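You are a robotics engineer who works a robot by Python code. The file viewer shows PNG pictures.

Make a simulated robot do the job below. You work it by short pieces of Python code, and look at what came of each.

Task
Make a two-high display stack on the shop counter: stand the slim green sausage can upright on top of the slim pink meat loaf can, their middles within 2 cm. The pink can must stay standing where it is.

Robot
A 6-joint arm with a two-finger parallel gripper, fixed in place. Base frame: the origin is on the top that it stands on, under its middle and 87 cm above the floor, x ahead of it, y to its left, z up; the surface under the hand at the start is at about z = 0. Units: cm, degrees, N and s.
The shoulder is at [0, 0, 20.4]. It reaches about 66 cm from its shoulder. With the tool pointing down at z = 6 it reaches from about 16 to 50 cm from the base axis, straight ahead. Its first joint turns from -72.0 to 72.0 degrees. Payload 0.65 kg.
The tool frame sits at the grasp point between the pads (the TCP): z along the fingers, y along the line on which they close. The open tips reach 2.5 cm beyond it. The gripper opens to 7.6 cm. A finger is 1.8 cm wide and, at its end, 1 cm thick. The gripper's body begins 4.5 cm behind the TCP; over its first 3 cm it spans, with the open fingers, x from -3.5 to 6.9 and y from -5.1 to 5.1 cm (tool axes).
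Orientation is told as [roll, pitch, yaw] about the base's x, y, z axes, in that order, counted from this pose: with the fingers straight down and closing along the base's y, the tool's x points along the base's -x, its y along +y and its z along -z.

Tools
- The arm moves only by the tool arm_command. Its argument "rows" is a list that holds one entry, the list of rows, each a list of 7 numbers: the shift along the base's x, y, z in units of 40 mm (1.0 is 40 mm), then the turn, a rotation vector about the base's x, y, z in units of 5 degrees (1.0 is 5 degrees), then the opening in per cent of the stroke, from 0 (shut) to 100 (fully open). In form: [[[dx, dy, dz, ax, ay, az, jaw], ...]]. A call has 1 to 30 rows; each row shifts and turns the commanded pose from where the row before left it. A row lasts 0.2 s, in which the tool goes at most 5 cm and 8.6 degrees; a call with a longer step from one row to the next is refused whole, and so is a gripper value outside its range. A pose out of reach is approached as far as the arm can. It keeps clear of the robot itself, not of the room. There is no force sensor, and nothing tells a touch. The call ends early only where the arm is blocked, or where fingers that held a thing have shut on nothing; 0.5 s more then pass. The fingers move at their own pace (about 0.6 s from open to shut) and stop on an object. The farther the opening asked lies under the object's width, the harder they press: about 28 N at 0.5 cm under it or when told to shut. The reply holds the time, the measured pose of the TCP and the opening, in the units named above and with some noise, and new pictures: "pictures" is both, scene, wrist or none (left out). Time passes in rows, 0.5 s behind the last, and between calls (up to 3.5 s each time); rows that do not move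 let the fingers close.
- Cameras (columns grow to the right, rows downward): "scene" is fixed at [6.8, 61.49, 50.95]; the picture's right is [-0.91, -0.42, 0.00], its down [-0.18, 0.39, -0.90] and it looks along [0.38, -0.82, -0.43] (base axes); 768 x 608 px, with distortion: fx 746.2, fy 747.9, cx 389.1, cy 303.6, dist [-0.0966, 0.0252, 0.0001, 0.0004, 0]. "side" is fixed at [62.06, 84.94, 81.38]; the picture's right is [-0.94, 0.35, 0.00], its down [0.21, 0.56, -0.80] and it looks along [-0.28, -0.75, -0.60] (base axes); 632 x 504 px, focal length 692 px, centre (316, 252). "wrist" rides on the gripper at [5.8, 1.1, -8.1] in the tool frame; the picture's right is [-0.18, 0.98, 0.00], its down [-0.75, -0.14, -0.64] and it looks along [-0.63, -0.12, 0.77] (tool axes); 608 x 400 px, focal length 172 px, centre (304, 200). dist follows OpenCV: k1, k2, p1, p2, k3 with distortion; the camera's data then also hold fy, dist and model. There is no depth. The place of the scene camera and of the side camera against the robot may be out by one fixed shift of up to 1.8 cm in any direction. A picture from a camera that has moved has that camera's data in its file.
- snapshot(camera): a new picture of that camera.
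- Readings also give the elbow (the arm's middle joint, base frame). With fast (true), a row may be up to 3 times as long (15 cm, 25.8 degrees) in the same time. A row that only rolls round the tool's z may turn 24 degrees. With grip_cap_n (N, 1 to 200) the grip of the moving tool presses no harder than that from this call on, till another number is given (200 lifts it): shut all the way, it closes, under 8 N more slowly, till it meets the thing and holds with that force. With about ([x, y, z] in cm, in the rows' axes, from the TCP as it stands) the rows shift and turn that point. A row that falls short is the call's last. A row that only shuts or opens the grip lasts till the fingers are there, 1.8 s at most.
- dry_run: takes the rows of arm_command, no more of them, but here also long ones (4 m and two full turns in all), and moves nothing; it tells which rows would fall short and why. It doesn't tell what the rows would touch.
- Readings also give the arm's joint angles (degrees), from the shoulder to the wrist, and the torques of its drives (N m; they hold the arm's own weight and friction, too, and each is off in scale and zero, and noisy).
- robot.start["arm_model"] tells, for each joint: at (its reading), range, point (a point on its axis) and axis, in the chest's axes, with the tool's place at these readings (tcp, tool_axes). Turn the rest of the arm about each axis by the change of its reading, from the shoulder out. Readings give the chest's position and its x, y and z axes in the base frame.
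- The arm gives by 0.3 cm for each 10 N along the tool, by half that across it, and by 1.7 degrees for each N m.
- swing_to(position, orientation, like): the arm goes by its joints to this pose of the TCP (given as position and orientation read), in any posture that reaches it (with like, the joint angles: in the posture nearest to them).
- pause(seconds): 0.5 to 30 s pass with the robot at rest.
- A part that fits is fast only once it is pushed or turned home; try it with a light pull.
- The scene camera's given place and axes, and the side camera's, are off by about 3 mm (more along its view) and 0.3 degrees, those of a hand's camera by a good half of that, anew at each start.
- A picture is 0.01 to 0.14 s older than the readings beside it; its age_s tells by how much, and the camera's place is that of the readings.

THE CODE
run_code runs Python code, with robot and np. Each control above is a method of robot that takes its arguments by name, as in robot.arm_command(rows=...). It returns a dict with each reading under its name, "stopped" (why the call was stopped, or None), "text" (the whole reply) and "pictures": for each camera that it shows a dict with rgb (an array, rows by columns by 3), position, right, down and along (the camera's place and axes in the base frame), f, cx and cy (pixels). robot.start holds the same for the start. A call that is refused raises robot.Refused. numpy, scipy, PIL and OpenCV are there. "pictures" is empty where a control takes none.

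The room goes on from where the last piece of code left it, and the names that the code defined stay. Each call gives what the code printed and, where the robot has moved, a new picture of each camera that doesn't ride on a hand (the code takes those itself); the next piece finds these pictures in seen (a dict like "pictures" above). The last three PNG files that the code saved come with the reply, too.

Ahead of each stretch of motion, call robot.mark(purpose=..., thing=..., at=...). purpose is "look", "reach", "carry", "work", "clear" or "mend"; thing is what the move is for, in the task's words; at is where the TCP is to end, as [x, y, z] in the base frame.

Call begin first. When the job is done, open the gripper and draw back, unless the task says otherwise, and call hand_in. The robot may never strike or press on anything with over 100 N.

Request:
begin()

```text
The code runs in /workdir/runs/start0.
t: 0.0
position: [27.16, -16.15, 29.07]
orientation: [0.0, -0.1, 0.0]
finger_gap: 7.61
joint angles: [30.6, 6.8, 0.0, 74.4, 0.0, 90.0, -30.5]
joint torques: [0.29, -4.14, 0.17, -3.98, 0.02, 0.1, 0.06]
elbow: [1.99, -0.88, 40.23]
chest position: [0.02, 0.02, 20.35]
chest axes: [[1.0, 0.0, 0.0], [0.0, 1.0, 0.0], [0.0, 0.0, 1.0]]
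at 0 s; pictures: scene, side
```

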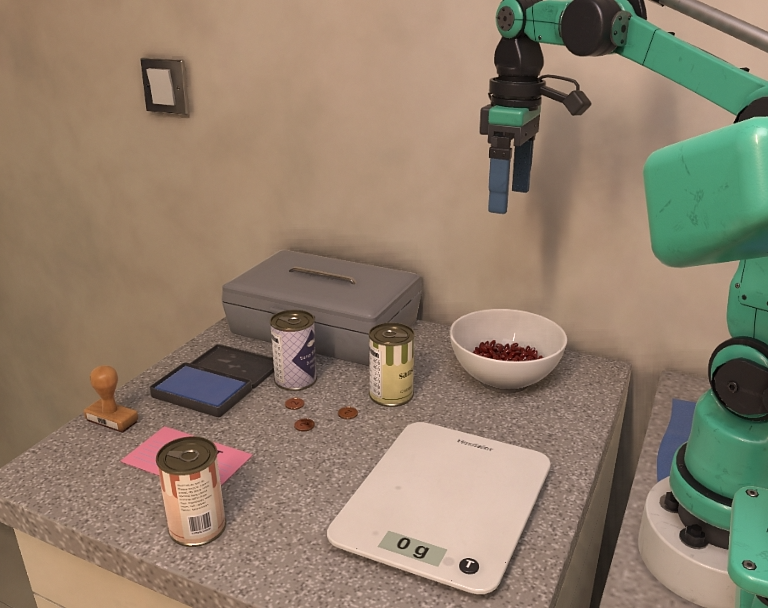

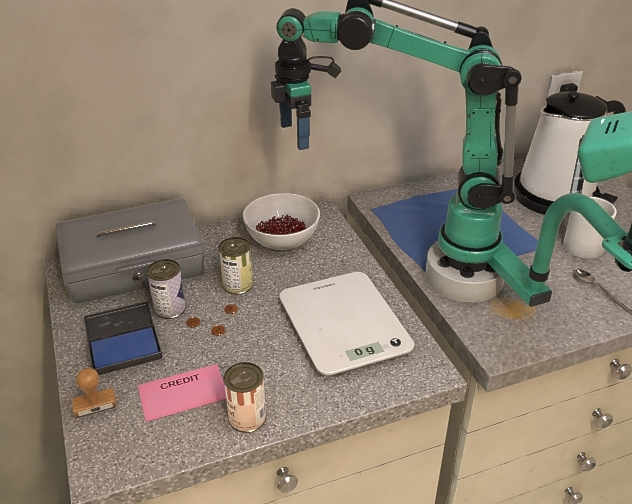

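```python
from PIL import Image
import cv2
print(robot.start.keys())
print(robot.start['text'])
print(robot.start['arm_model'])
P=robot.start['pictures']
for k,v in P.items():
    print(k,{a:b for a,b in v.items() if a!='rgb'})
def crop(img,box,s,name):
    im=Image.fromarray(img).crop(box); im=im.resize((im.width*s,im.height*s),Image.BICUBIC); im.save(name)
crop(P['scene']['rgb'],(130,290,440,560),4,'a.png')
crop(P['side']['rgb'],(130,220,300,450),5,'b.png')
w=robot.snapshot(camera='wrist')
print({a:b for a,b in w['pictures']['wrist'].items() if a!='rgb'})
crop(w['pictures']['wrist']['rgb'],(0,0,608,400),2,'c.png')
```

```text
dict_keys(['stopped', 'text', 't', 'position', 'orientation', 'finger_gap', 'joint angles', 'joint torques', 'elbow', 'chest position', 'chest axes', 'pictures', 'arm_model'])
t: 0.0
position: [27.16, -16.15, 29.07]
orientation: [0.0, -0.1, 0.0]
finger_gap: 7.61
joint angles: [30.6, 6.8, 0.0, 74.4, 0.0, 90.0, -30.5]
joint torques: [0.29, -4.14, 0.17, -3.98, 0.02, 0.1, 0.06]
elbow: [1.99, -0.88, 40.23]
chest position: [0.02, 0.02, 20.35]
chest axes: [[1.0, 0.0, 0.0], [0.0, 1.0, 0.0], [0.0, 0.0, 1.0]]
{'at': [30.55, 6.78, 0.0, 74.36, -0.03, 89.97, -30.52], 'range': [[-69.0, 69.0], [-52.0, 84.0], [0.0, 0.0], [28.0, 167.0], [-164.0, 164.0], [-115.0, 115.0], [-172.0, 172.0]], 'point': [[0.0, 0.0, -10.4], [0.0, 0.0, 0.0], [0.61, -0.36, 5.96], [2.03, -1.2, 19.86], [18.62, -10.99, 25.25], [27.23, -16.07, 25.25], [27.23, -16.08, 19.35]], 'axis': [[0.0, 0.0, -1.0], [0.0, 0.0, 0.0], [0.0, 0.0, 0.0], [0.0, 0.0, 0.0], [0.8612, -0.5083, 0.0], [0.5083, 0.8612, -0.0005], [0.0002, -0.0007, -1.0]], 'slides': [False, False, False, False, False, False, False], 'tcp': [27.23, -16.08, 8.65], 'tool_axes': [[-1.0, 0.0005, -0.0002], [0.0005, 1.0, -0.0007], [0.0002, -0.0007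, -1.0]]}
scene {'position': array([ 6.8 , 61.49, 50.95]), 'right': array([-0.9081, -0.4188,  0.    ]), 'down': array([-0.1788,  0.3877, -0.9043]), 'along': array([ 0.3787, -0.8212, -0.4269]), 'f': 746.2, 'cx': 389.1, 'cy': 303.6, 'fy': 747.9, 'dist': array([-0.0966,  0.0252,  0.0001,  0.0004,  0.    ]), 'model': 'radial', 'age_s': 0.028}
wrist {'position': array([ 21.37, -14.83,  36.92]), 'right': array([ 1.832e-01,  9.831e-01, -7.000e-04]), 'down': array([ 0.752 , -0.1396,  0.6443]), 'along': array([ 0.6332, -0.1186, -0.7648]), 'f': 172.2, 'cx': 304.0, 'cy': 200.0, 'age_s': 0.029}
side {'position': array([62.06, 84.94, 81.38]), 'right': array([-0.9353,  0.3537,  0.    ]), 'down': array([ 0.2122,  0.561 , -0.8002]), 'along': array([-0.283 , -0.7484, -0.5998]), 'f': 692.4, 'cx': 316.0, 'cy': 252.0, 'age_s': 0.028}
{'position': array([ 21.37, -14.83,  36.92]), 'right': array([ 1.832e-01,  9.831e-01, -7.000e-04]), 'down': array([ 0.752 , -0.1396,  0.6443]), 'along': array([ 0.6332, -0.1186, -0.7648]), 'f': 172.2, 'cx': 304.0, 'cy': 200.0, 'age_s': 0.029}
at 0 s; pictures: a.png, b.png, c.png
```

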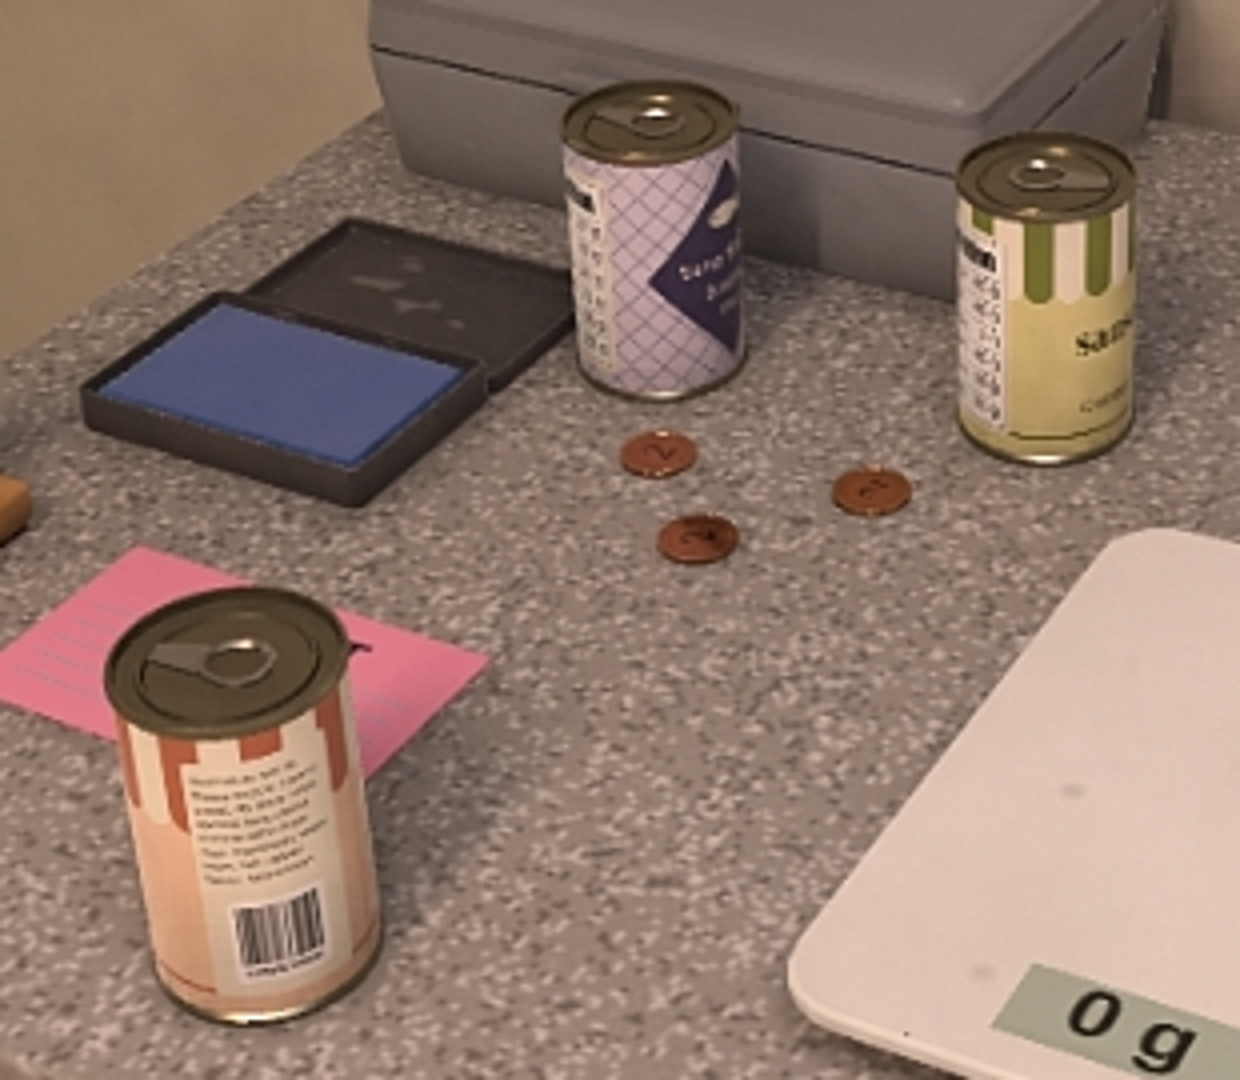

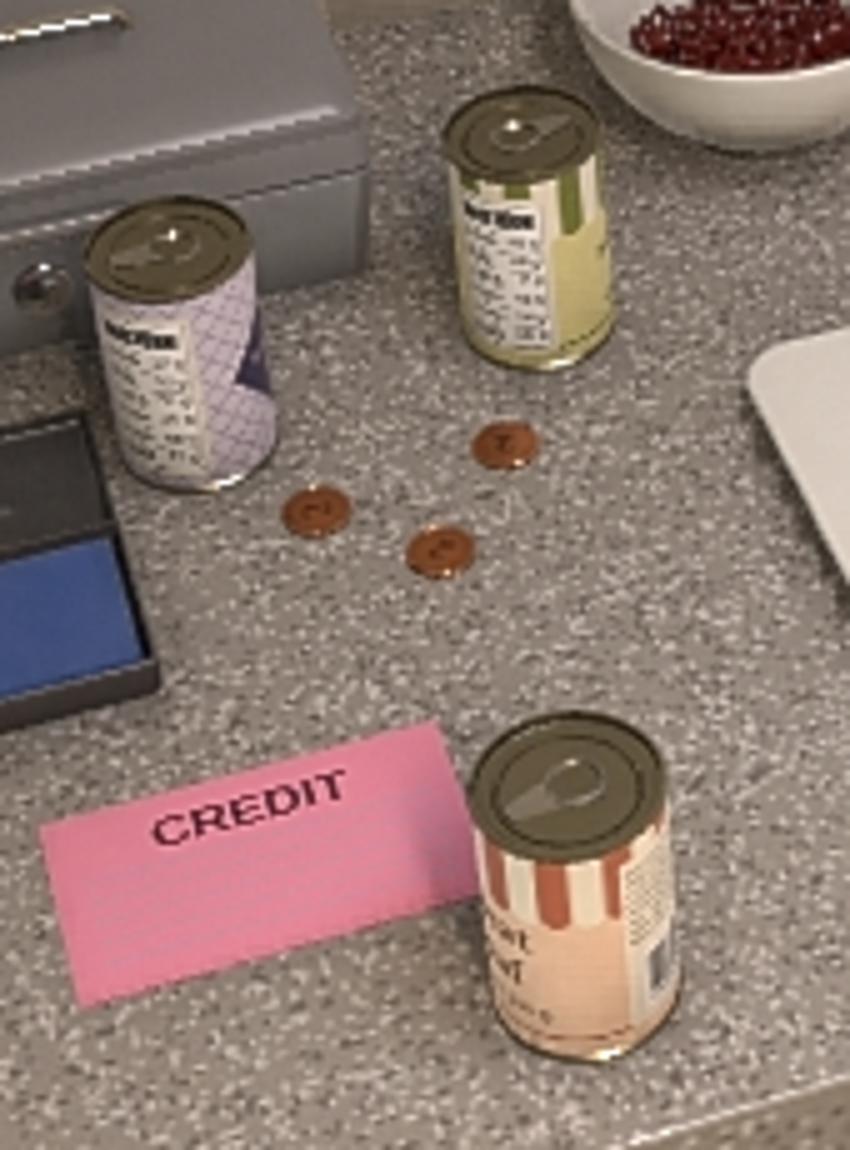

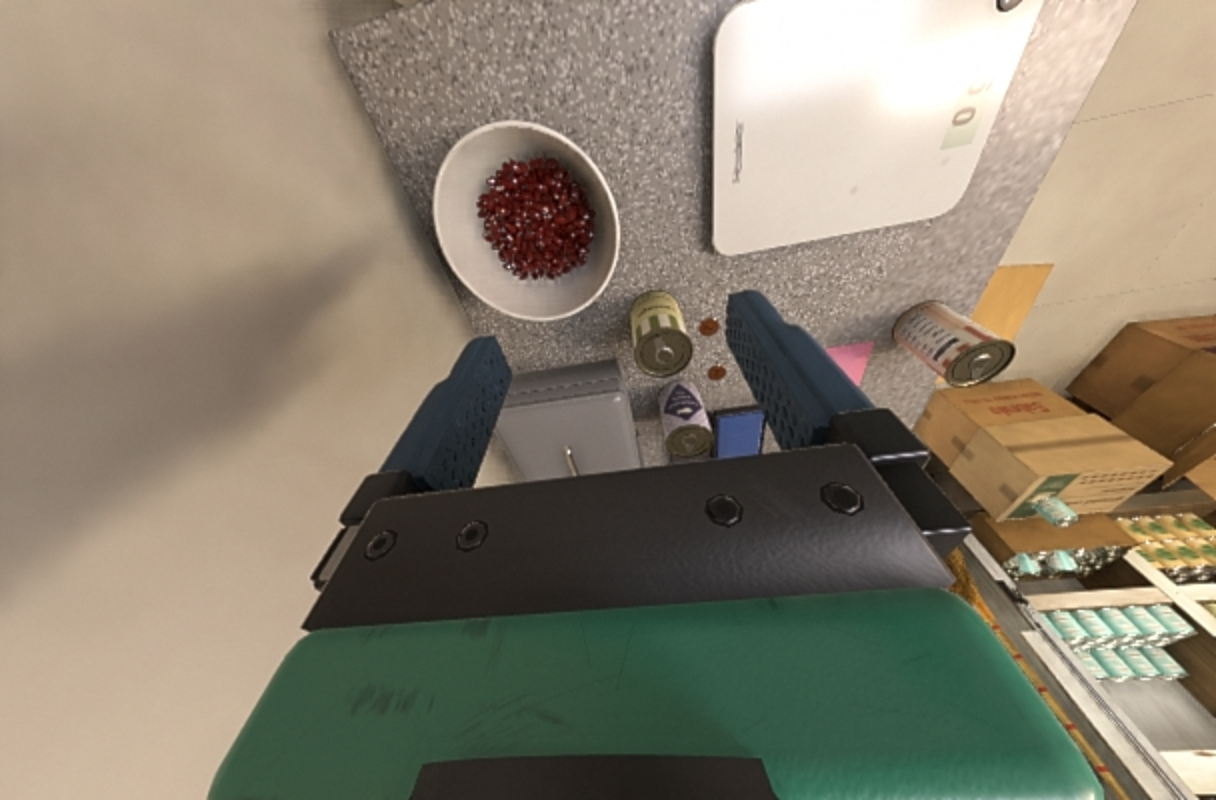

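```python
def proj(c,X):
    X=np.atleast_2d(np.array(X,float))-c['position']
    z=X@c['along']; x=X@c['right']/z; y=X@c['down']/z
    if 'dist' in c:
        k1,k2,p1,p2,k3=c['dist']; r2=x*x+y*y; s=1+k1*r2+k2*r2**2+k3*r2**3
        x,y=x*s+2*p1*x*y+p2*(r2+2*x*x), y*s+p1*(r2+2*y*y)+2*p2*x*y
    return np.stack([c['f']*x+c['cx'],c.get('fy',c['f'])*y+c['cy']],-1)
def ray(c,u,v):
    x=(u-c['cx'])/c['f']; y=(v-c['cy'])/c.get('fy',c['f'])
    if 'dist' in c:
        K=np.array([[c['f'],0,c['cx']],[0,c['fy'],c['cy']],[0,0,1]])
        x,y=cv2.undistortPoints(np.array([[[u,v]]],float),K,np.array(c['dist']))[0,0]
    d=c['along']+x*c['right']+y*c['down']; return d/np.linalg.norm(d)
def tri(obs):
    A=np.zeros((3,3));b=np.zeros(3)
    for c,u,v in obs:
        d=ray(c,u,v);M=np.eye(3)-np.outer(d,d);A+=M;b+=M@c['position']
    X=np.linalg.solve(A,b)
    return X,[np.round(proj(c,X)[0]-[u,v],1) for c,u,v in obs]
def onz(c,u,v,z):
    d=ray(c,u,v);return c['position']+d*(z-c['position'][2])/d[2]
sc,sd,wr=P['scene'],P['side'],w['pictures']['wrist']
G=[(sc,130+1047/4,290+177/4),(sd,130+522/5,220+135/5),(wr,663/2,354/2)]
K_=[(sc,130+227/4,290+663/4),(sd,130+568/5,220+787/5),(wr,980/2,362/2)]
U=[(sc,130+651/4,290+122/4),(sd,130+168/5,220+249/5),(wr,689/2,443/2)]
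for o in (G,K_,U):
    print(tri(o[:2]),tri(o),tri([o[0],o[2]]),tri(o[1:]),sep='\n');print()
C1=[(sc,130+872/4,290+491/4),(sd,130+505/5,220+444/5),(wr,709/2,326/2)]
C2=[(sc,130+659/4,290+453/4),(sd,130+316/5,220+510/5),(wr,716.5/2,372/2)]
for o in (C1,C2):
    print(tri(o[:2]),tri(o),onz(*o[2],0),sep='\n');print()
crop(wr['rgb'],(290,120,390,240),9,'a.png')
crop(wr['rgb'],(430,130,530,210),10,'b.png')
```

```text
(array([ 40.63435315, -12.68464476,   8.32376349]), [array([ 0.1, -0.2]), array([-0. ,  0.2])])
(array([ 40.58153043, -12.88997757,   8.14080983]), [array([1.2, 0.5]), array([0. , 0.3]), array([0.1, 0.9])])
(array([ 40.59818952, -12.88205106,   8.09746357]), [array([1. , 0.8]), array([0.2, 0.8])])
(array([ 40.50118947, -12.93920904,   8.09189786]), [array([0.4, 0.3]), array([-0.2,  0.4])])

(array([47.70983213, 18.09613104,  8.53829875]), [array([ 0.1, -0.3]), array([0. , 0.2])])
(array([47.50608008, 18.08483643,  8.35768795]), [array([2.2, 1.8]), array([1.5, 0.7]), array([-0.4,  2.3])])
(array([47.38279566, 18.18408811,  8.35506567]), [array([2.6, 2.7]), array([0.4, 1.7])])
(array([47.37911967, 17.99414067,  8.2260247 ]), [array([2.2, 0.7]), array([-1.2,  1.5])])

(array([ 53.61874657, -10.62903262,   8.37567199]), [array([-0.1,  0.1]), array([-0. , -0.1])])
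(array([ 53.65439678, -10.80606096,   8.25742454]), [array([0.5, 0.3]), array([-0.3, -0.1]), array([0.2, 0.1])])
(array([ 53.71034639, -10.83740049,   8.24067092]), [array([0.2, 0.3]), array([0. , 0.2])])
(array([ 53.62156121, -10.82800915,   8.22449259]), [array([-0.1, -0.1]), array([ 0. , -0.1])])

(array([43.60926975, -6.32890068, -0.13200509]), [array([ 0.2, -0.5]), array([0. , 0.4])])
(array([43.48489957, -6.55937259, -0.41869647]), [array([2. , 0.8]), array([0.5, 0.6]), array([0.1, 1.5])])
[42.83872718 -6.66897256  0.        ]

(array([50.61695382, -5.31011001, -0.09714328]), [array([ 0.1, -0.3]), array([0. , 0.2])])
(array([50.53897669, -5.55367207, -0.40786595]), [array([1.8, 1. ]), array([0.3, 0.6]), array([0.1, 1.2])])
[49.81543722 -5.68512276  0.        ]
at 0 s; pictures: a.png, b.png
```

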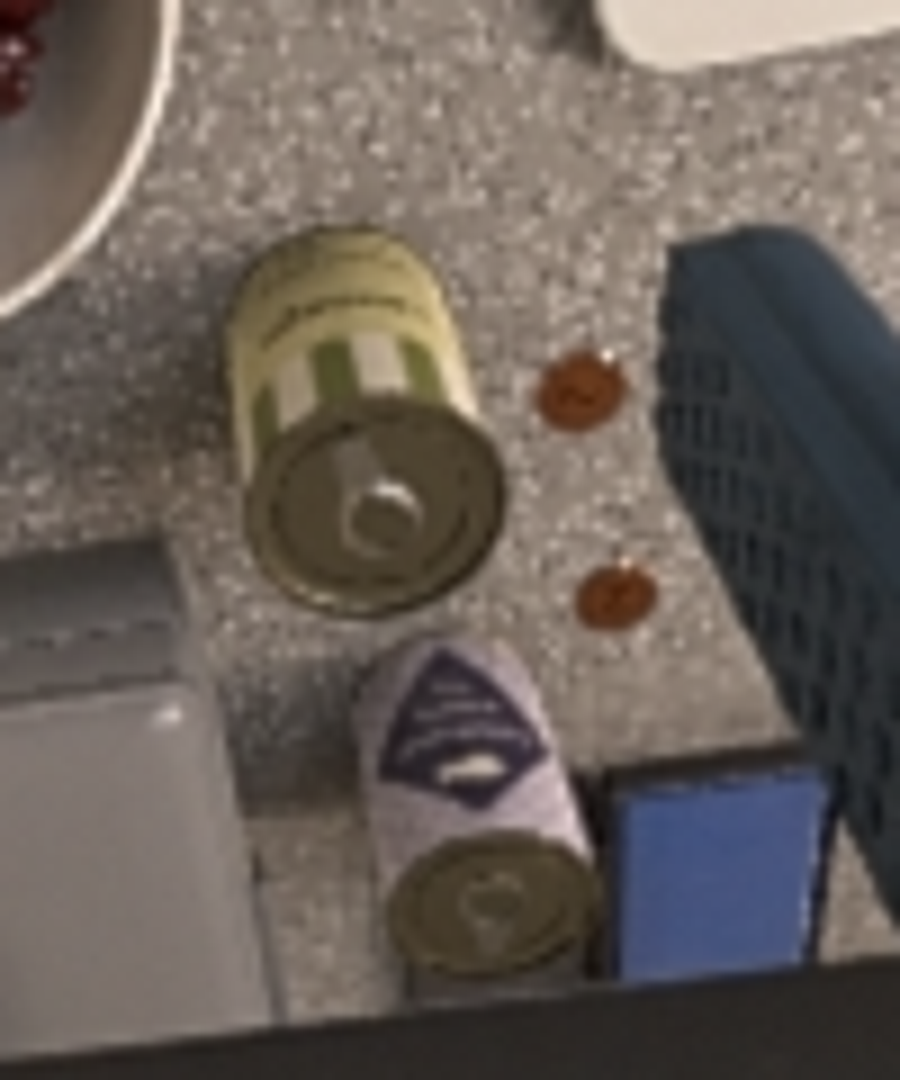

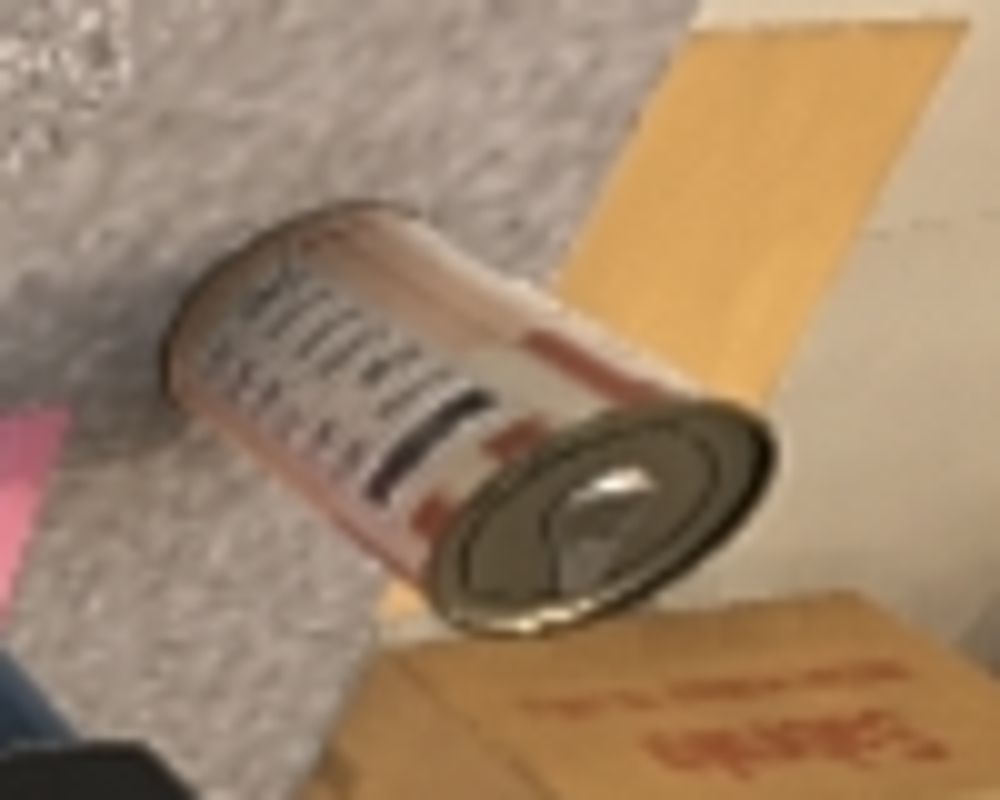

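```python
from PIL import ImageDraw
from scipy.spatial.transform import Rotation as Rot
R0=np.diag([-1.,1,-1])
def Rtool(o): return Rot.from_euler('xyz',o,degrees=True).as_matrix()@R0
def circ(x,y,z,r,n=72):
    t=np.linspace(0,2*np.pi,n);return np.stack([x+r*np.cos(t),y+r*np.sin(t),z+0*t],-1)
def over(c,box,s,curves,name=None,dots=True):
    im=Image.fromarray(c['rgb']).crop(box); im=im.resize((im.width*s,im.height*s),Image.BICUBIC); d=ImageDraw.Draw(im)
    for cv in curves:
        p=(proj(c,cv)-np.array(box[:2]))*s
        if dots:
            for q in p: d.ellipse([q[0]-1,q[1]-1,q[0]+1,q[1]+1],fill=(0,255,255))
        else: d.line([tuple(q) for q in p],fill=(255,255,0),width=1)
    if name: im.save(name)
    return im
def fingers(pos,o,gap):
    R=Rtool(o);out=[]
    for s in(-1,1):
        for z in (2.5,):
            q=np.array([[-.9,s*gap/2,z],[.9,s*gap/2,z],[.9,s*(gap/2+1),z],[-.9,s*(gap/2+1),z],[-.9,s*gap/2,z]])
            out.append(q@R.T+pos)
    return out
def hcat(ims,name):
    W=sum(i.width for i in ims);H=max(i.height for i in ims);o=Image.new('RGB',(W,H));x=0
    for i in ims:o.paste(i,(x,0));x+=i.width
    o.save(name)
F=fingers(np.array([27.2,-16.1,29.05]),[0,0,0],7.6)
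hcat([over(sc,(475,130,545,225),9,F,dots=False),over(sd,(268,90,323,160),12,F,dots=False)],'a.png')
hcat([over(sc,(360,315,425,412),9,[]),over(sd,(210,230,262,300),12,[])],'b.png')
hcat([over(sc,(148,428,234,552),8,[]),over(sd,(216,355,274,438),11,[])],'c.png')
```

```text
at 0 s; pictures: a.png, b.png, c.png
```

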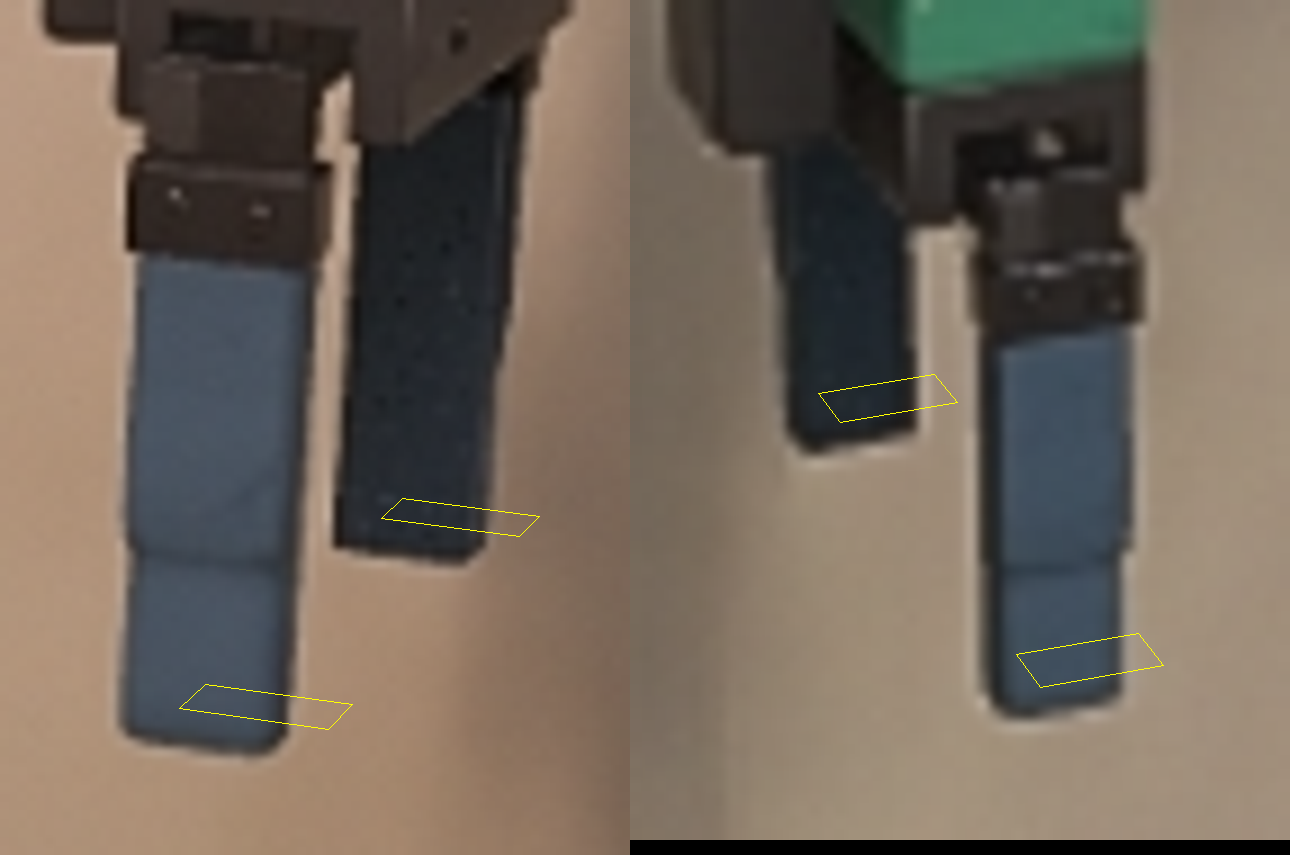

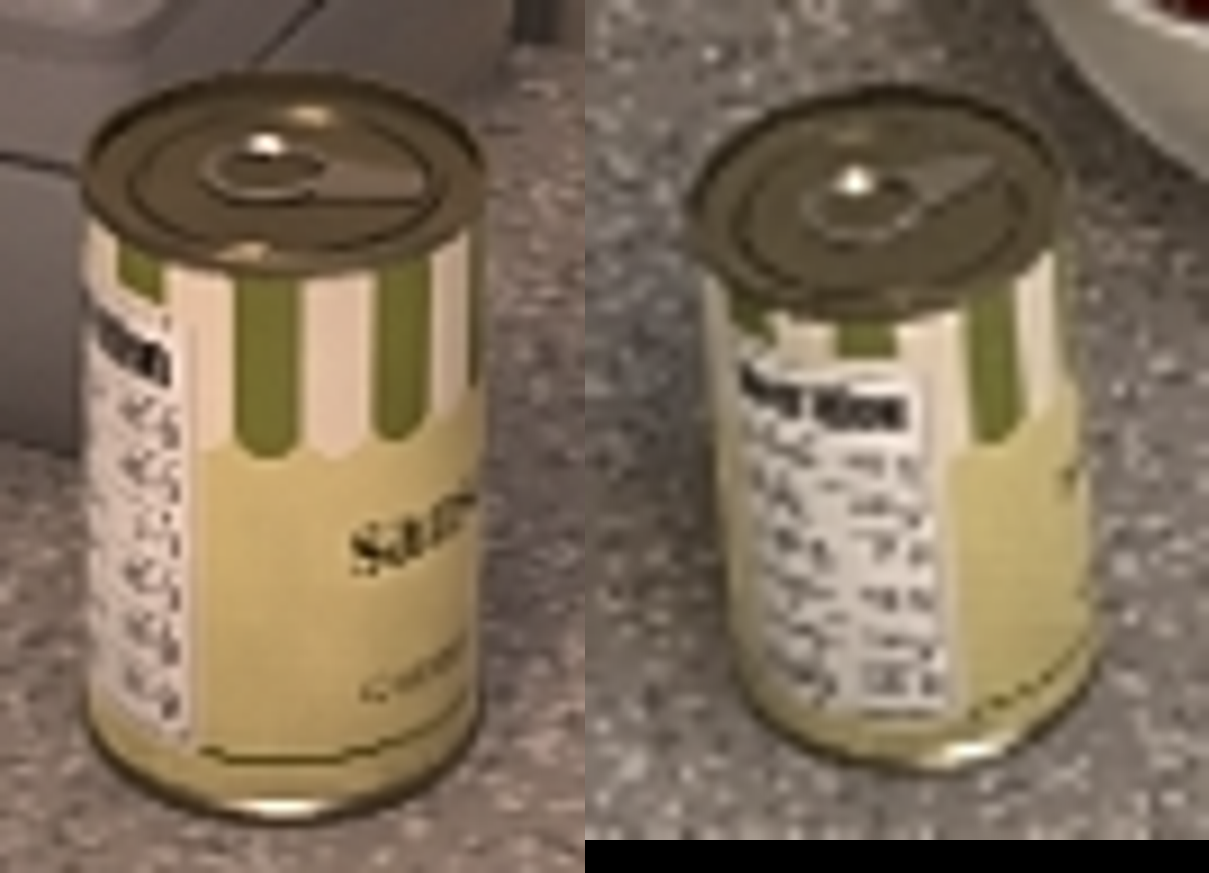

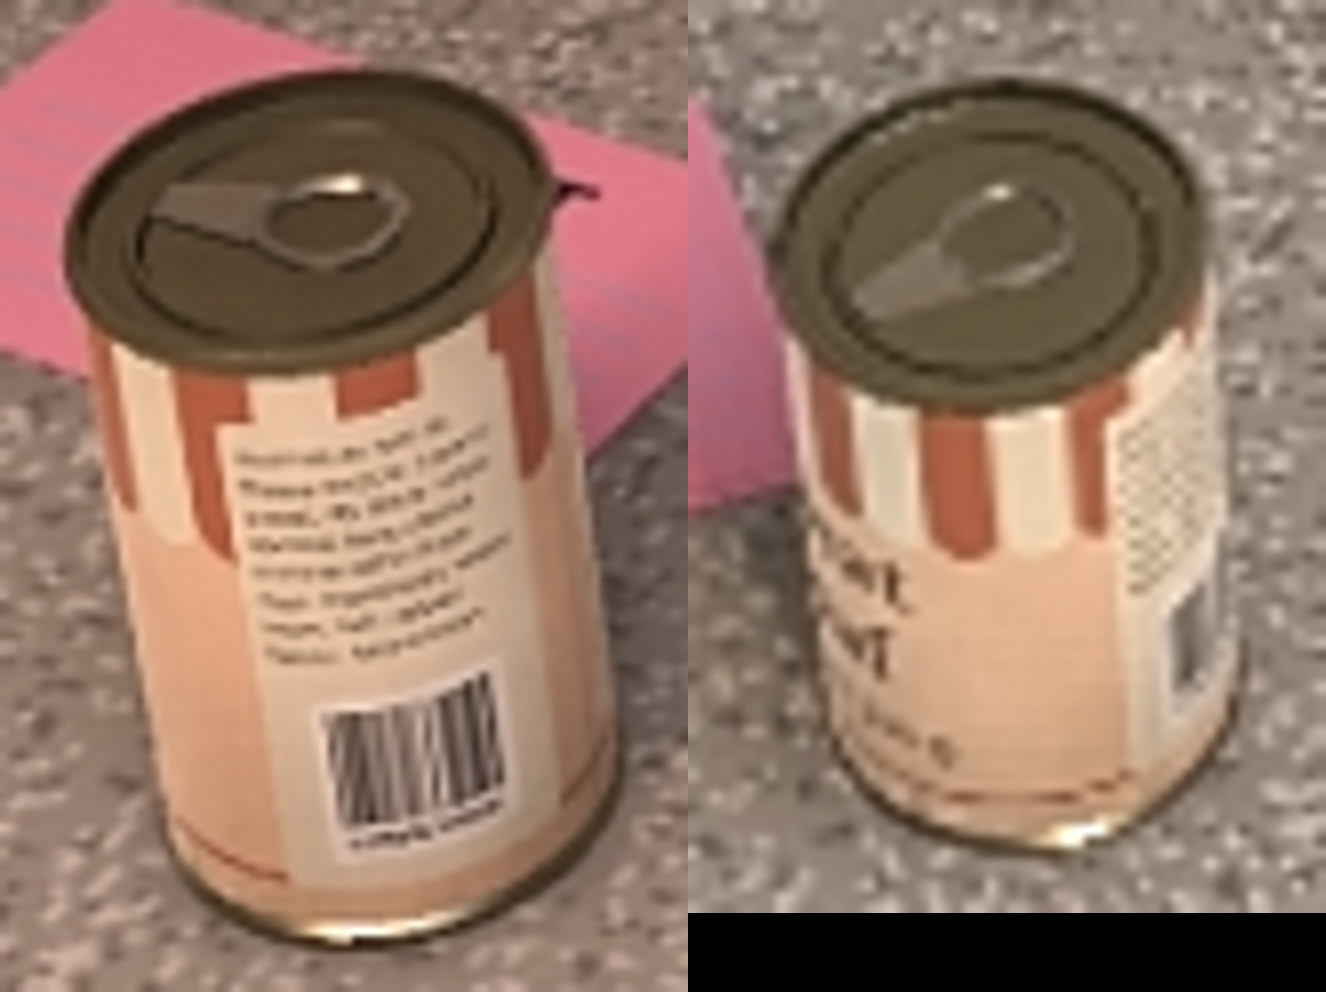

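```python
from scipy.optimize import least_squares
def px(pts,o,s,dx=0): return np.array([[o[0]+(a-dx)/s,o[1]+b/s] for a,b in pts])
obs=[ # cam, can, rim, pts
('sc','g','t',px([(81,185),(110,125),(190,82),(290,70),(390,85),(460,122),(488,175),(455,232),(370,268),(280,276),(190,266),(115,232)],(360,315),9)),
('sc','g','b',px([(86,725),(120,780),(190,815),(280,828),(380,810),(450,770),(484,715)],(360,315),9)),
('sd','g','t',px([(690,215),(725,145),(800,100),(890,86),(980,100),(1045,145),(1066,200),(1030,268),(950,308),(860,320),(770,305),(710,265)],(210,230),12,585)),
('sd','g','b',px([(738,690),(780,738),(850,766),(930,770),(1010,748),(1075,700),(1100,650)],(210,230),12,585)),
('wr','g','t',px([(246,520),(270,450),(330,408),(400,397),(470,422),(507,485),(485,555),(425,604),(360,617),(285,592)],(290,120),9)),
('wr','g','b',px([(228,310),(260,255),(335,226),(400,238),(440,275)],(290,120),9)),
('sc','p','t',px([(63,260),(95,175),(190,105),(340,68),(450,82),(525,130),(553,200),(515,285),(420,345),(270,376),(160,364),(90,322)],(148,428),8)),
('sc','p','b',px([(166,850),(205,905),(280,940),(370,948),(480,922),(570,865),(618,790)],(148,428),8)),
('sd','p','t',px([(772,260),(805,170),(890,103),(1005,78),(1110,100),(1185,160),(1210,240),(1175,325),(1090,390),(980,413),(870,393),(800,338)],(216,355),11,688)),
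('sd','p','b',px([(832,735),(870,800),(950,845),(1040,853),(1130,828),(1205,765),(1240,690)],(216,355),11,688)),
('wr','p','t',px([(428,585),(455,515),(530,450),(620,410),(700,398),(760,415),(779,455),(750,515),(680,575),(590,622),(510,637),(450,622)],(430,130),10)),
('wr','p','b',px([(162,375),(180,315),(240,250),(310,210),(370,200),(415,208)],(430,130),10)),
]
# finger marks: model point -> seen pixel
fo=[('sc',np.array([27.2,-16.1+4.8,26.55]),px([(200,750)],(475,130),9)[0]),
    ('sc',np.array([27.2,-16.1-3.8,26.55]),px([(402,556)],(475,130),9)[0]),
    ('sd',np.array([27.2,-16.1+4.8,26.55]),px([(1062,711)],(268,90),12,630)[0]),
    ('sd',np.array([27.2,-16.1-3.8,26.55]),px([(862,443)],(268,90),12,630)[0])]
def adj(c,t,r):
    R=Rot.from_rotvec(np.radians(r)).as_matrix();c=dict(c);c['position']=c['position']+t
    for k in('right','down','along'):c[k]=R@c[k]
    return c
def cdist(curve,pts):
    a=curve[:-1];d=np.diff(curve,axis=0);out=[]
    for p in pts:
        t=np.clip(((p-a)*d).sum(1)/(d*d).sum(1),0,1);e=p-(a+t[:,None]*d);n=np.hypot(*e.T);i=n.argmin()
        out.append(n[i]*np.sign(d[i,0]*e[i,1]-d[i,1]*e[i,0]))
    return np.array(out)
def cams(p): return dict(sc=adj(sc,p[9:12]+p[12:15],p[15:18]),sd=adj(sd,p[9:12]+p[18:21],p[21:24]),wr=adj(wr,p[24:27],p[27:30]))
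def res(p):
    cs=cams(p);can=dict(g=p[0:4],p=p[4:8]);z0=p[8];r=[]
    for c,k,rim,pts in obs:
        x,y,rad,h=can[k]
        r+=list(cdist(proj(cs[c],circ(x,y,z0+(h-.1 if rim=='t' else .1),rad,145)),pts)/.5)
    for c,X,uv in fo: r+=list((proj(cs[c],X)[0]-uv)/.8)
    for o,X in((C1,p[30:32]),(C2,p[32:34])):
        for n,(c,u,v) in zip(('sc','sd','wr'),o): r+=list((proj(cs[n],[*X,z0+.12])[0]-[u,v])/.5)
    r+=list(p[9:12]/1.)+list(p[12:15]/.25)+list(p[15:18]/.2)+list(p[18:21]/.25)+list(p[21:24]/.2)+list(p[24:27]/.15)+list(p[27:30]/.15)+[z0/.3]
    return np.array(r)
p0=np.r_[40,-13,2.6,8.7,47,18,2.6,8.7,0,np.zeros(21),43,-6.5,50,-5.5]
s=least_squares(res,p0);p=s.x;np.set_printoptions(precision=2,suppress=True)
print(p[:9],p[9:30],np.sqrt(np.mean(s.fun**2)));print(np.sqrt(np.diag(np.linalg.inv(s.jac.T@s.jac)))[:12])
cs=cams(p)
for n,uv in dict(box_corner=(400,312),).items(): print(n,tri([(cs['sc'],130+985/4,290+125/4),(cs['sd'],130+355/5,220+120/5)]))
print('bowl',tri([(cs['sc'],508.5,335),(cs['sd'],281.5,214),(cs['wr'],263.5,110)]))
```

```text
[ 39.93 -12.94   2.82   8.82  46.97  17.47   2.85   8.8    0.01] [-0.57 -0.75  0.25  0.   -0.16 -0.05 -0.07  0.32  0.26 -0.04  0.11  0.06
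  0.1  -0.   -0.09 -0.05  0.01 -0.01 -0.04 -0.04 -0.17] 0.6394747031095859
[0.09 0.14 0.02 0.05 0.13 0.2  0.02 0.05 0.15 0.25 0.45 0.29]
box_corner (array([ 44.81, -18.62,   6.79]), [array([-0.2,  0.4]), array([-0. , -0.3])])
bowl (array([ 27.51, -22.64,   6.64]), [array([2.7, 1.3]), array([2.2, 0.2]), array([0.6, 5.4])])
at 0 s; pictures: none, as the robot has not moved
```

```python
from scipy.spatial.transform import Slerp
cmd_p=np.array([27.2,-16.1,29.03]);cmd_R=Rot.identity()
def E(o): return Rot.from_euler('xyz',o,degrees=True)
def mkrows(poses,p,R):
    rows=[]
    for q,S,j in poses:
        rows.append([*map(float,(q-p)/4),*map(float,np.degrees((S*R.inv()).as_rotvec())/5),float(j)]);p,R=q,S
    return rows
def ease(n): t=np.arange(1,n+1)/n; return t*t*(3-2*t)
def line(p,R,q,S,n,j):
    sl=Slerp([0,1],Rot.concatenate([R,S]));return [(p+(q-p)*t,sl(t),j) for t in ease(n)]
def go(poses,**k):
    global cmd_p,cmd_R
    r=robot.arm_command(rows=[mkrows(poses,cmd_p,cmd_R)],**k);cmd_p,cmd_R=poses[-1][0],poses[-1][1]
    print(r['text'],'\nstopped',r['stopped'],'cmd',cmd_p,cmd_R.as_euler('xyz',degrees=True));return r
Rg=E([0,-20,-18]);Rp=E([0,-20,20])
zg=Rg.apply([0,0,-1]);zp=Rp.apply([0,0,-1])
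g=np.array([39.93,-12.94,6.0]);pk=np.array([46.97,17.47,14.8])
pre=g-7.5*zg
plan=[(pre,Rg,100),(g,Rg,100),(g+[0,0,12],Rg,100),(pk+[0,0,4],Rp,100),(pk,Rp,100),(pk-12*zp,Rp,100)]
print(robot.dry_run(rows=[mkrows(plan,cmd_p,cmd_R)])['text'],pre)
```

```text
every row is in reach [ 37.49 -12.15  13.05]
at 0 s; pictures: scene, side
```

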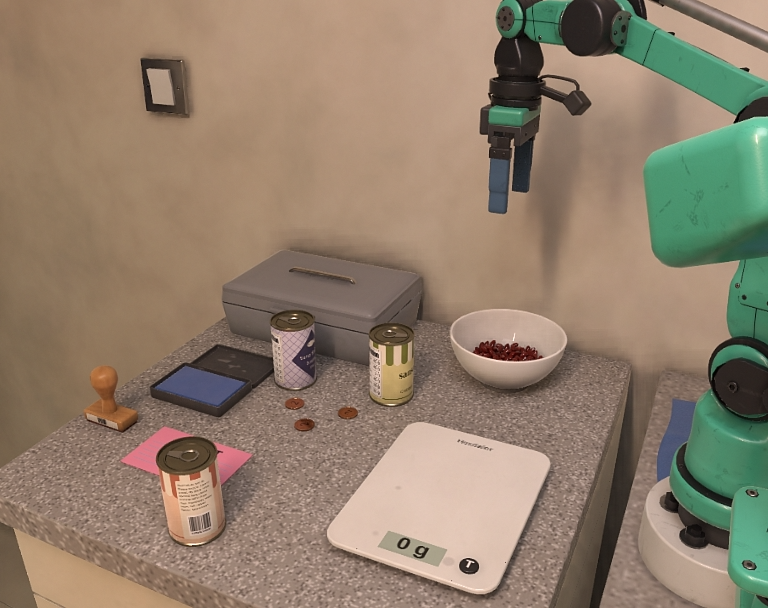

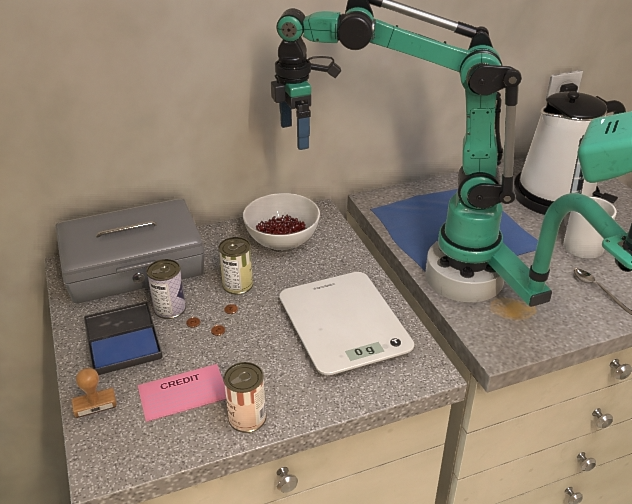

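```python
robot.mark(purpose="reach",thing="slim green sausage can",at=[float(x) for x in g])
r=go(line(cmd_p,cmd_R,pre,Rg,9,100),pictures='both')
w1=r['pictures']['wrist']
gc=[circ(39.93,-12.94,8.73,2.82),circ(39.93,-12.94,.1,2.82)];pc=[circ(46.97,17.47,8.71,2.85),circ(46.97,17.47,.1,2.85)]
over(w1,(0,0,608,400),2,gc+pc,'a.png')
over(w1,(220,90,400,260),6,gc,'b.png')
def SC(c): return adj(c,p[9:12]+p[12:15],p[15:18])
def SD(c): return adj(c,p[9:12]+p[18:21],p[21:24])
s1=SC(r['pictures']['scene']);d1=SD(robot.snapshot(camera='side')['pictures']['side'])
F=fingers(np.array(r['position']),r['orientation'],7.6)
hcat([over(s1,(355,250,455,412),6,F+gc,dots=False),over(d1,(205,180,275,300),8,F+gc,dots=False)],'c.png')
```

```text
t: 2.3
position: [37.51, -12.14, 13.11]
orientation: [0.0, -20.2, -18.1]
finger_gap: 7.61
joint angles: [17.9, 19.6, 0.0, 122.0, -0.1, 69.8, 0.3]
joint torques: [0.11, -5.42, 0.2, -3.9, 0.06, -0.05, 0.04]
elbow: [6.3, -2.21, 39.23]
joints allow a turn about the tool's z of: [170.0, -170.0]
chest position: [0.02, 0.02, 20.35]
chest axes: [[1.0, 0.0, 0.0], [0.0, 1.0, 0.0], [0.0, 0.0, 1.0]] 
stopped None cmd [ 37.49 -12.15  13.05] [  0. -20. -18.]
at 2 s; pictures: scene, side, a.png, b.png, c.png
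```

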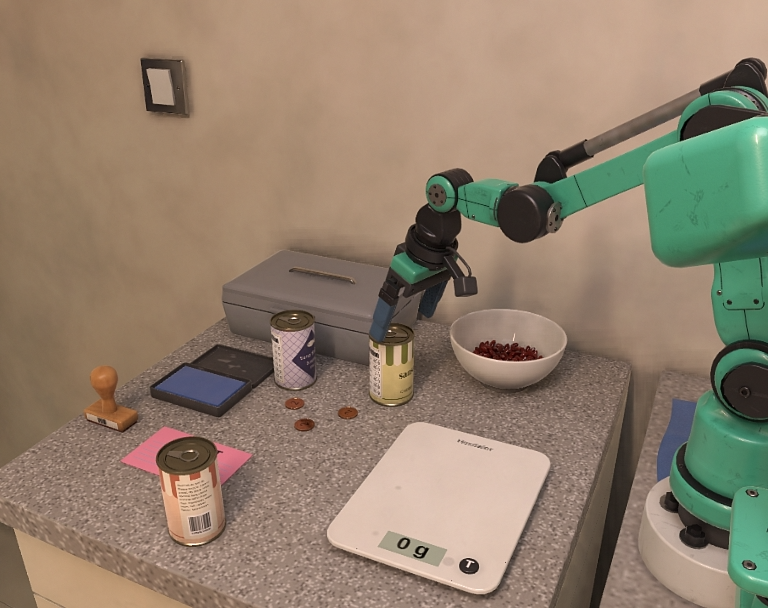

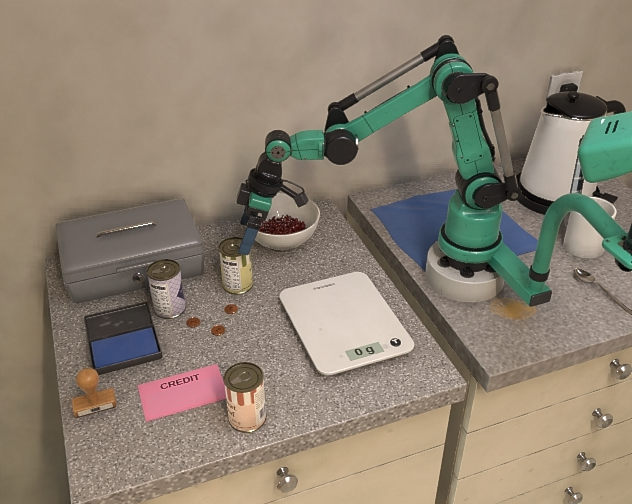

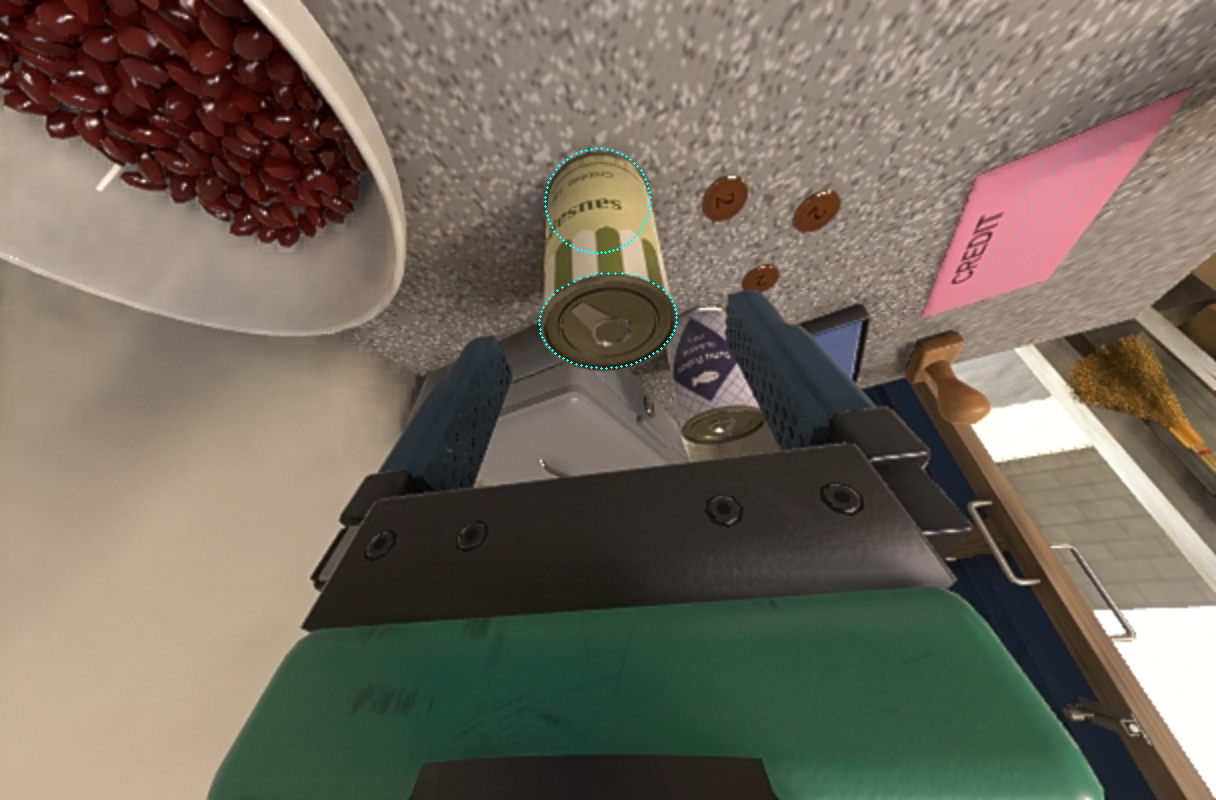

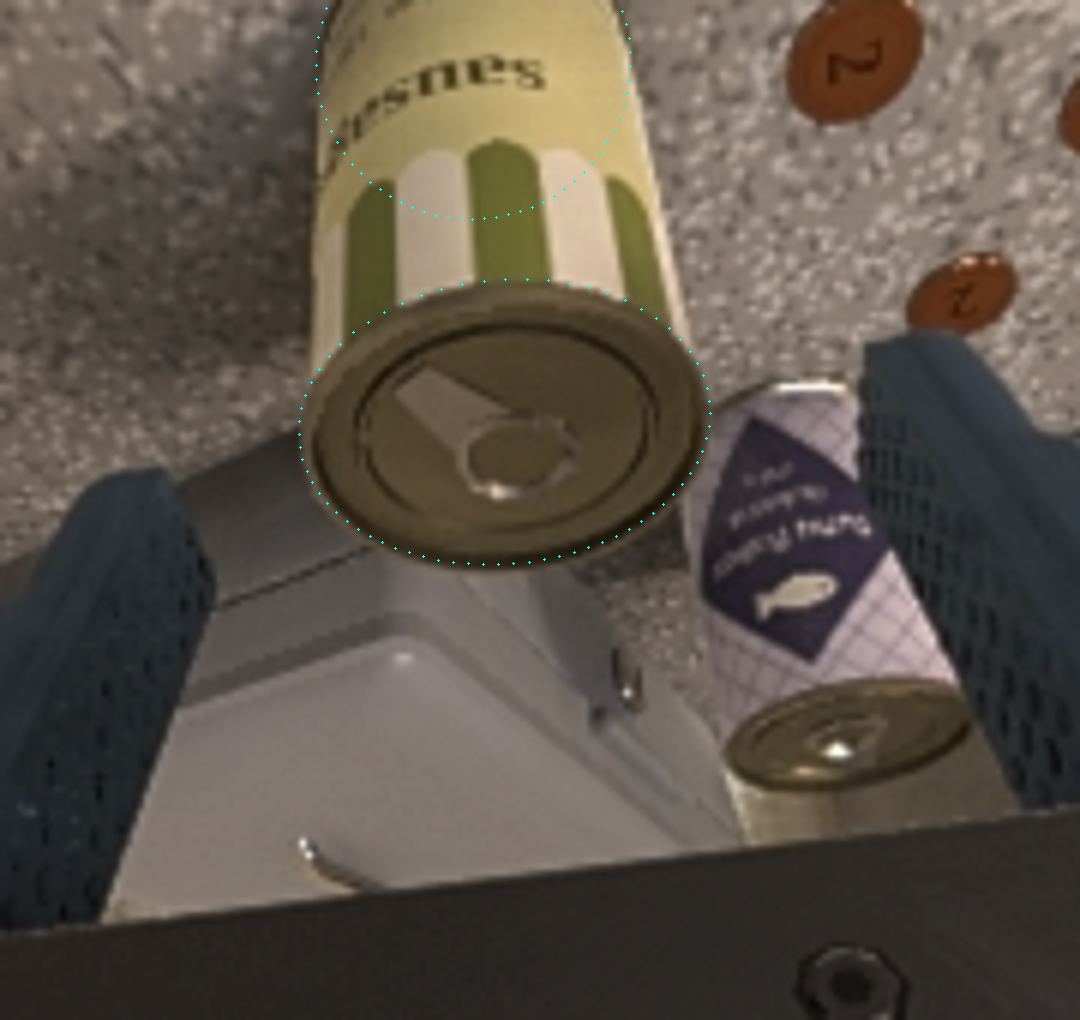

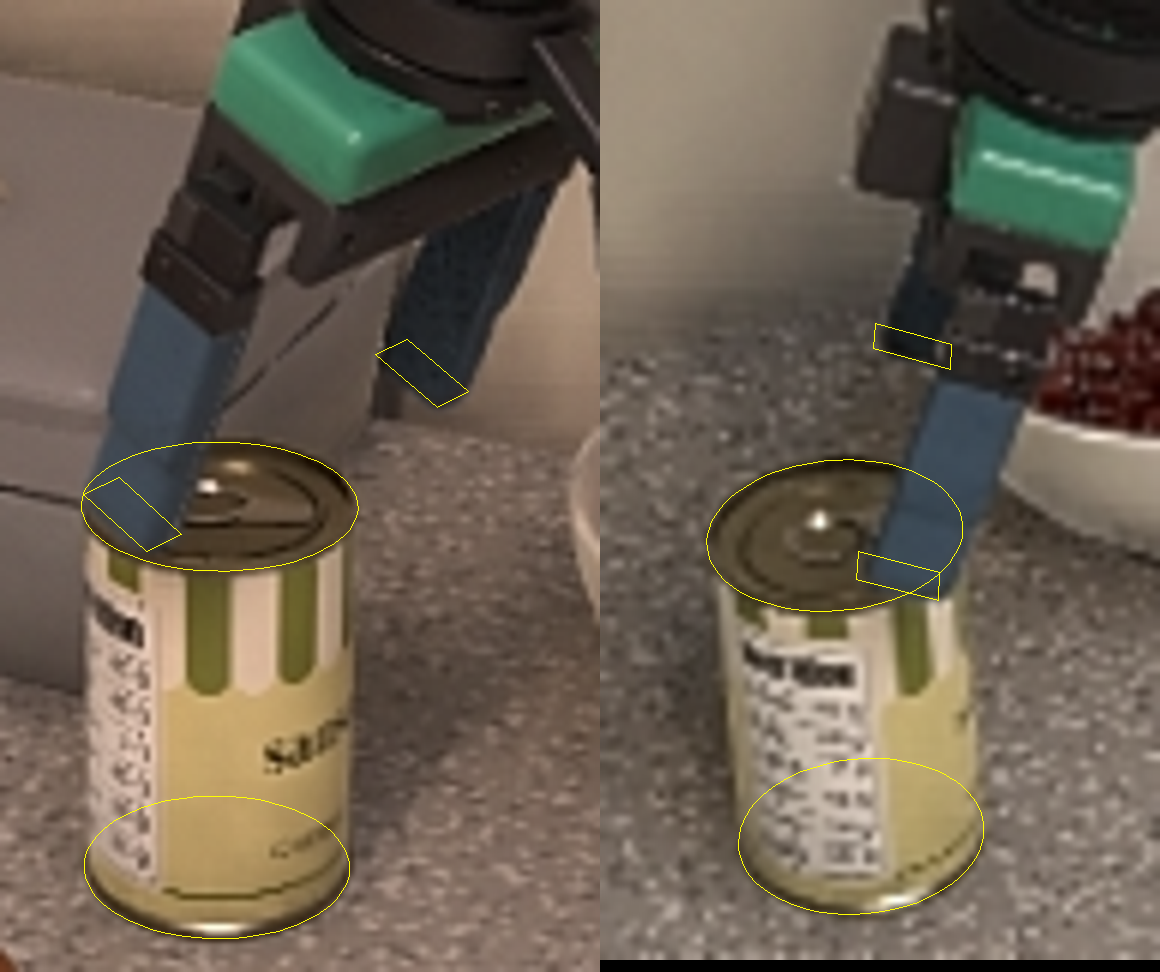

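```python
g=np.array([39.95,-12.95,5.9])
robot.mark(purpose="reach",thing="slim green sausage can",at=[float(x) for x in g])
r=go(line(cmd_p,cmd_R,g,Rg,6,100)+[(g,Rg,0)],pictures='both')
rg=r
w2=r['pictures']['wrist']
over(w2,(0,0,608,400),2,gc+pc,'a.png')
s1=SC(r['pictures']['scene']);d1=SD(robot.snapshot(camera='side')['pictures']['side'])
F=fingers(np.array(r['position']),r['orientation'],r['finger_gap'])
hcat([over(s1,(345,270,445,412),6,F+gc,dots=False),over(d1,(205,195,275,300),8,F+gc,dots=False)],'c.png')
```

```text
t: 5.0
position: [39.87, -12.9, 5.82]
orientation: [0.0, -20.2, -18.0]
finger_gap: 5.65
joint angles: [17.9, 38.8, 0.0, 136.6, -0.1, 69.8, 0.3]
joint torques: [0.66, -6.09, 0.33, -3.33, 0.1, -0.23, 0.01]
elbow: [11.85, -3.58, 36.08]
joints allow a turn about the tool's z of: [170.0, -170.0]
chest position: [0.02, 0.02, 20.35]
chest axes: [[1.0, 0.0, 0.0], [0.0, 1.0, 0.0], [0.0, 0.0, 1.0]] 
stopped None cmd [ 39.95 -12.95   5.9 ] [  0. -20. -18.]
at 5 s; pictures: scene, side, a.png, c.png
```

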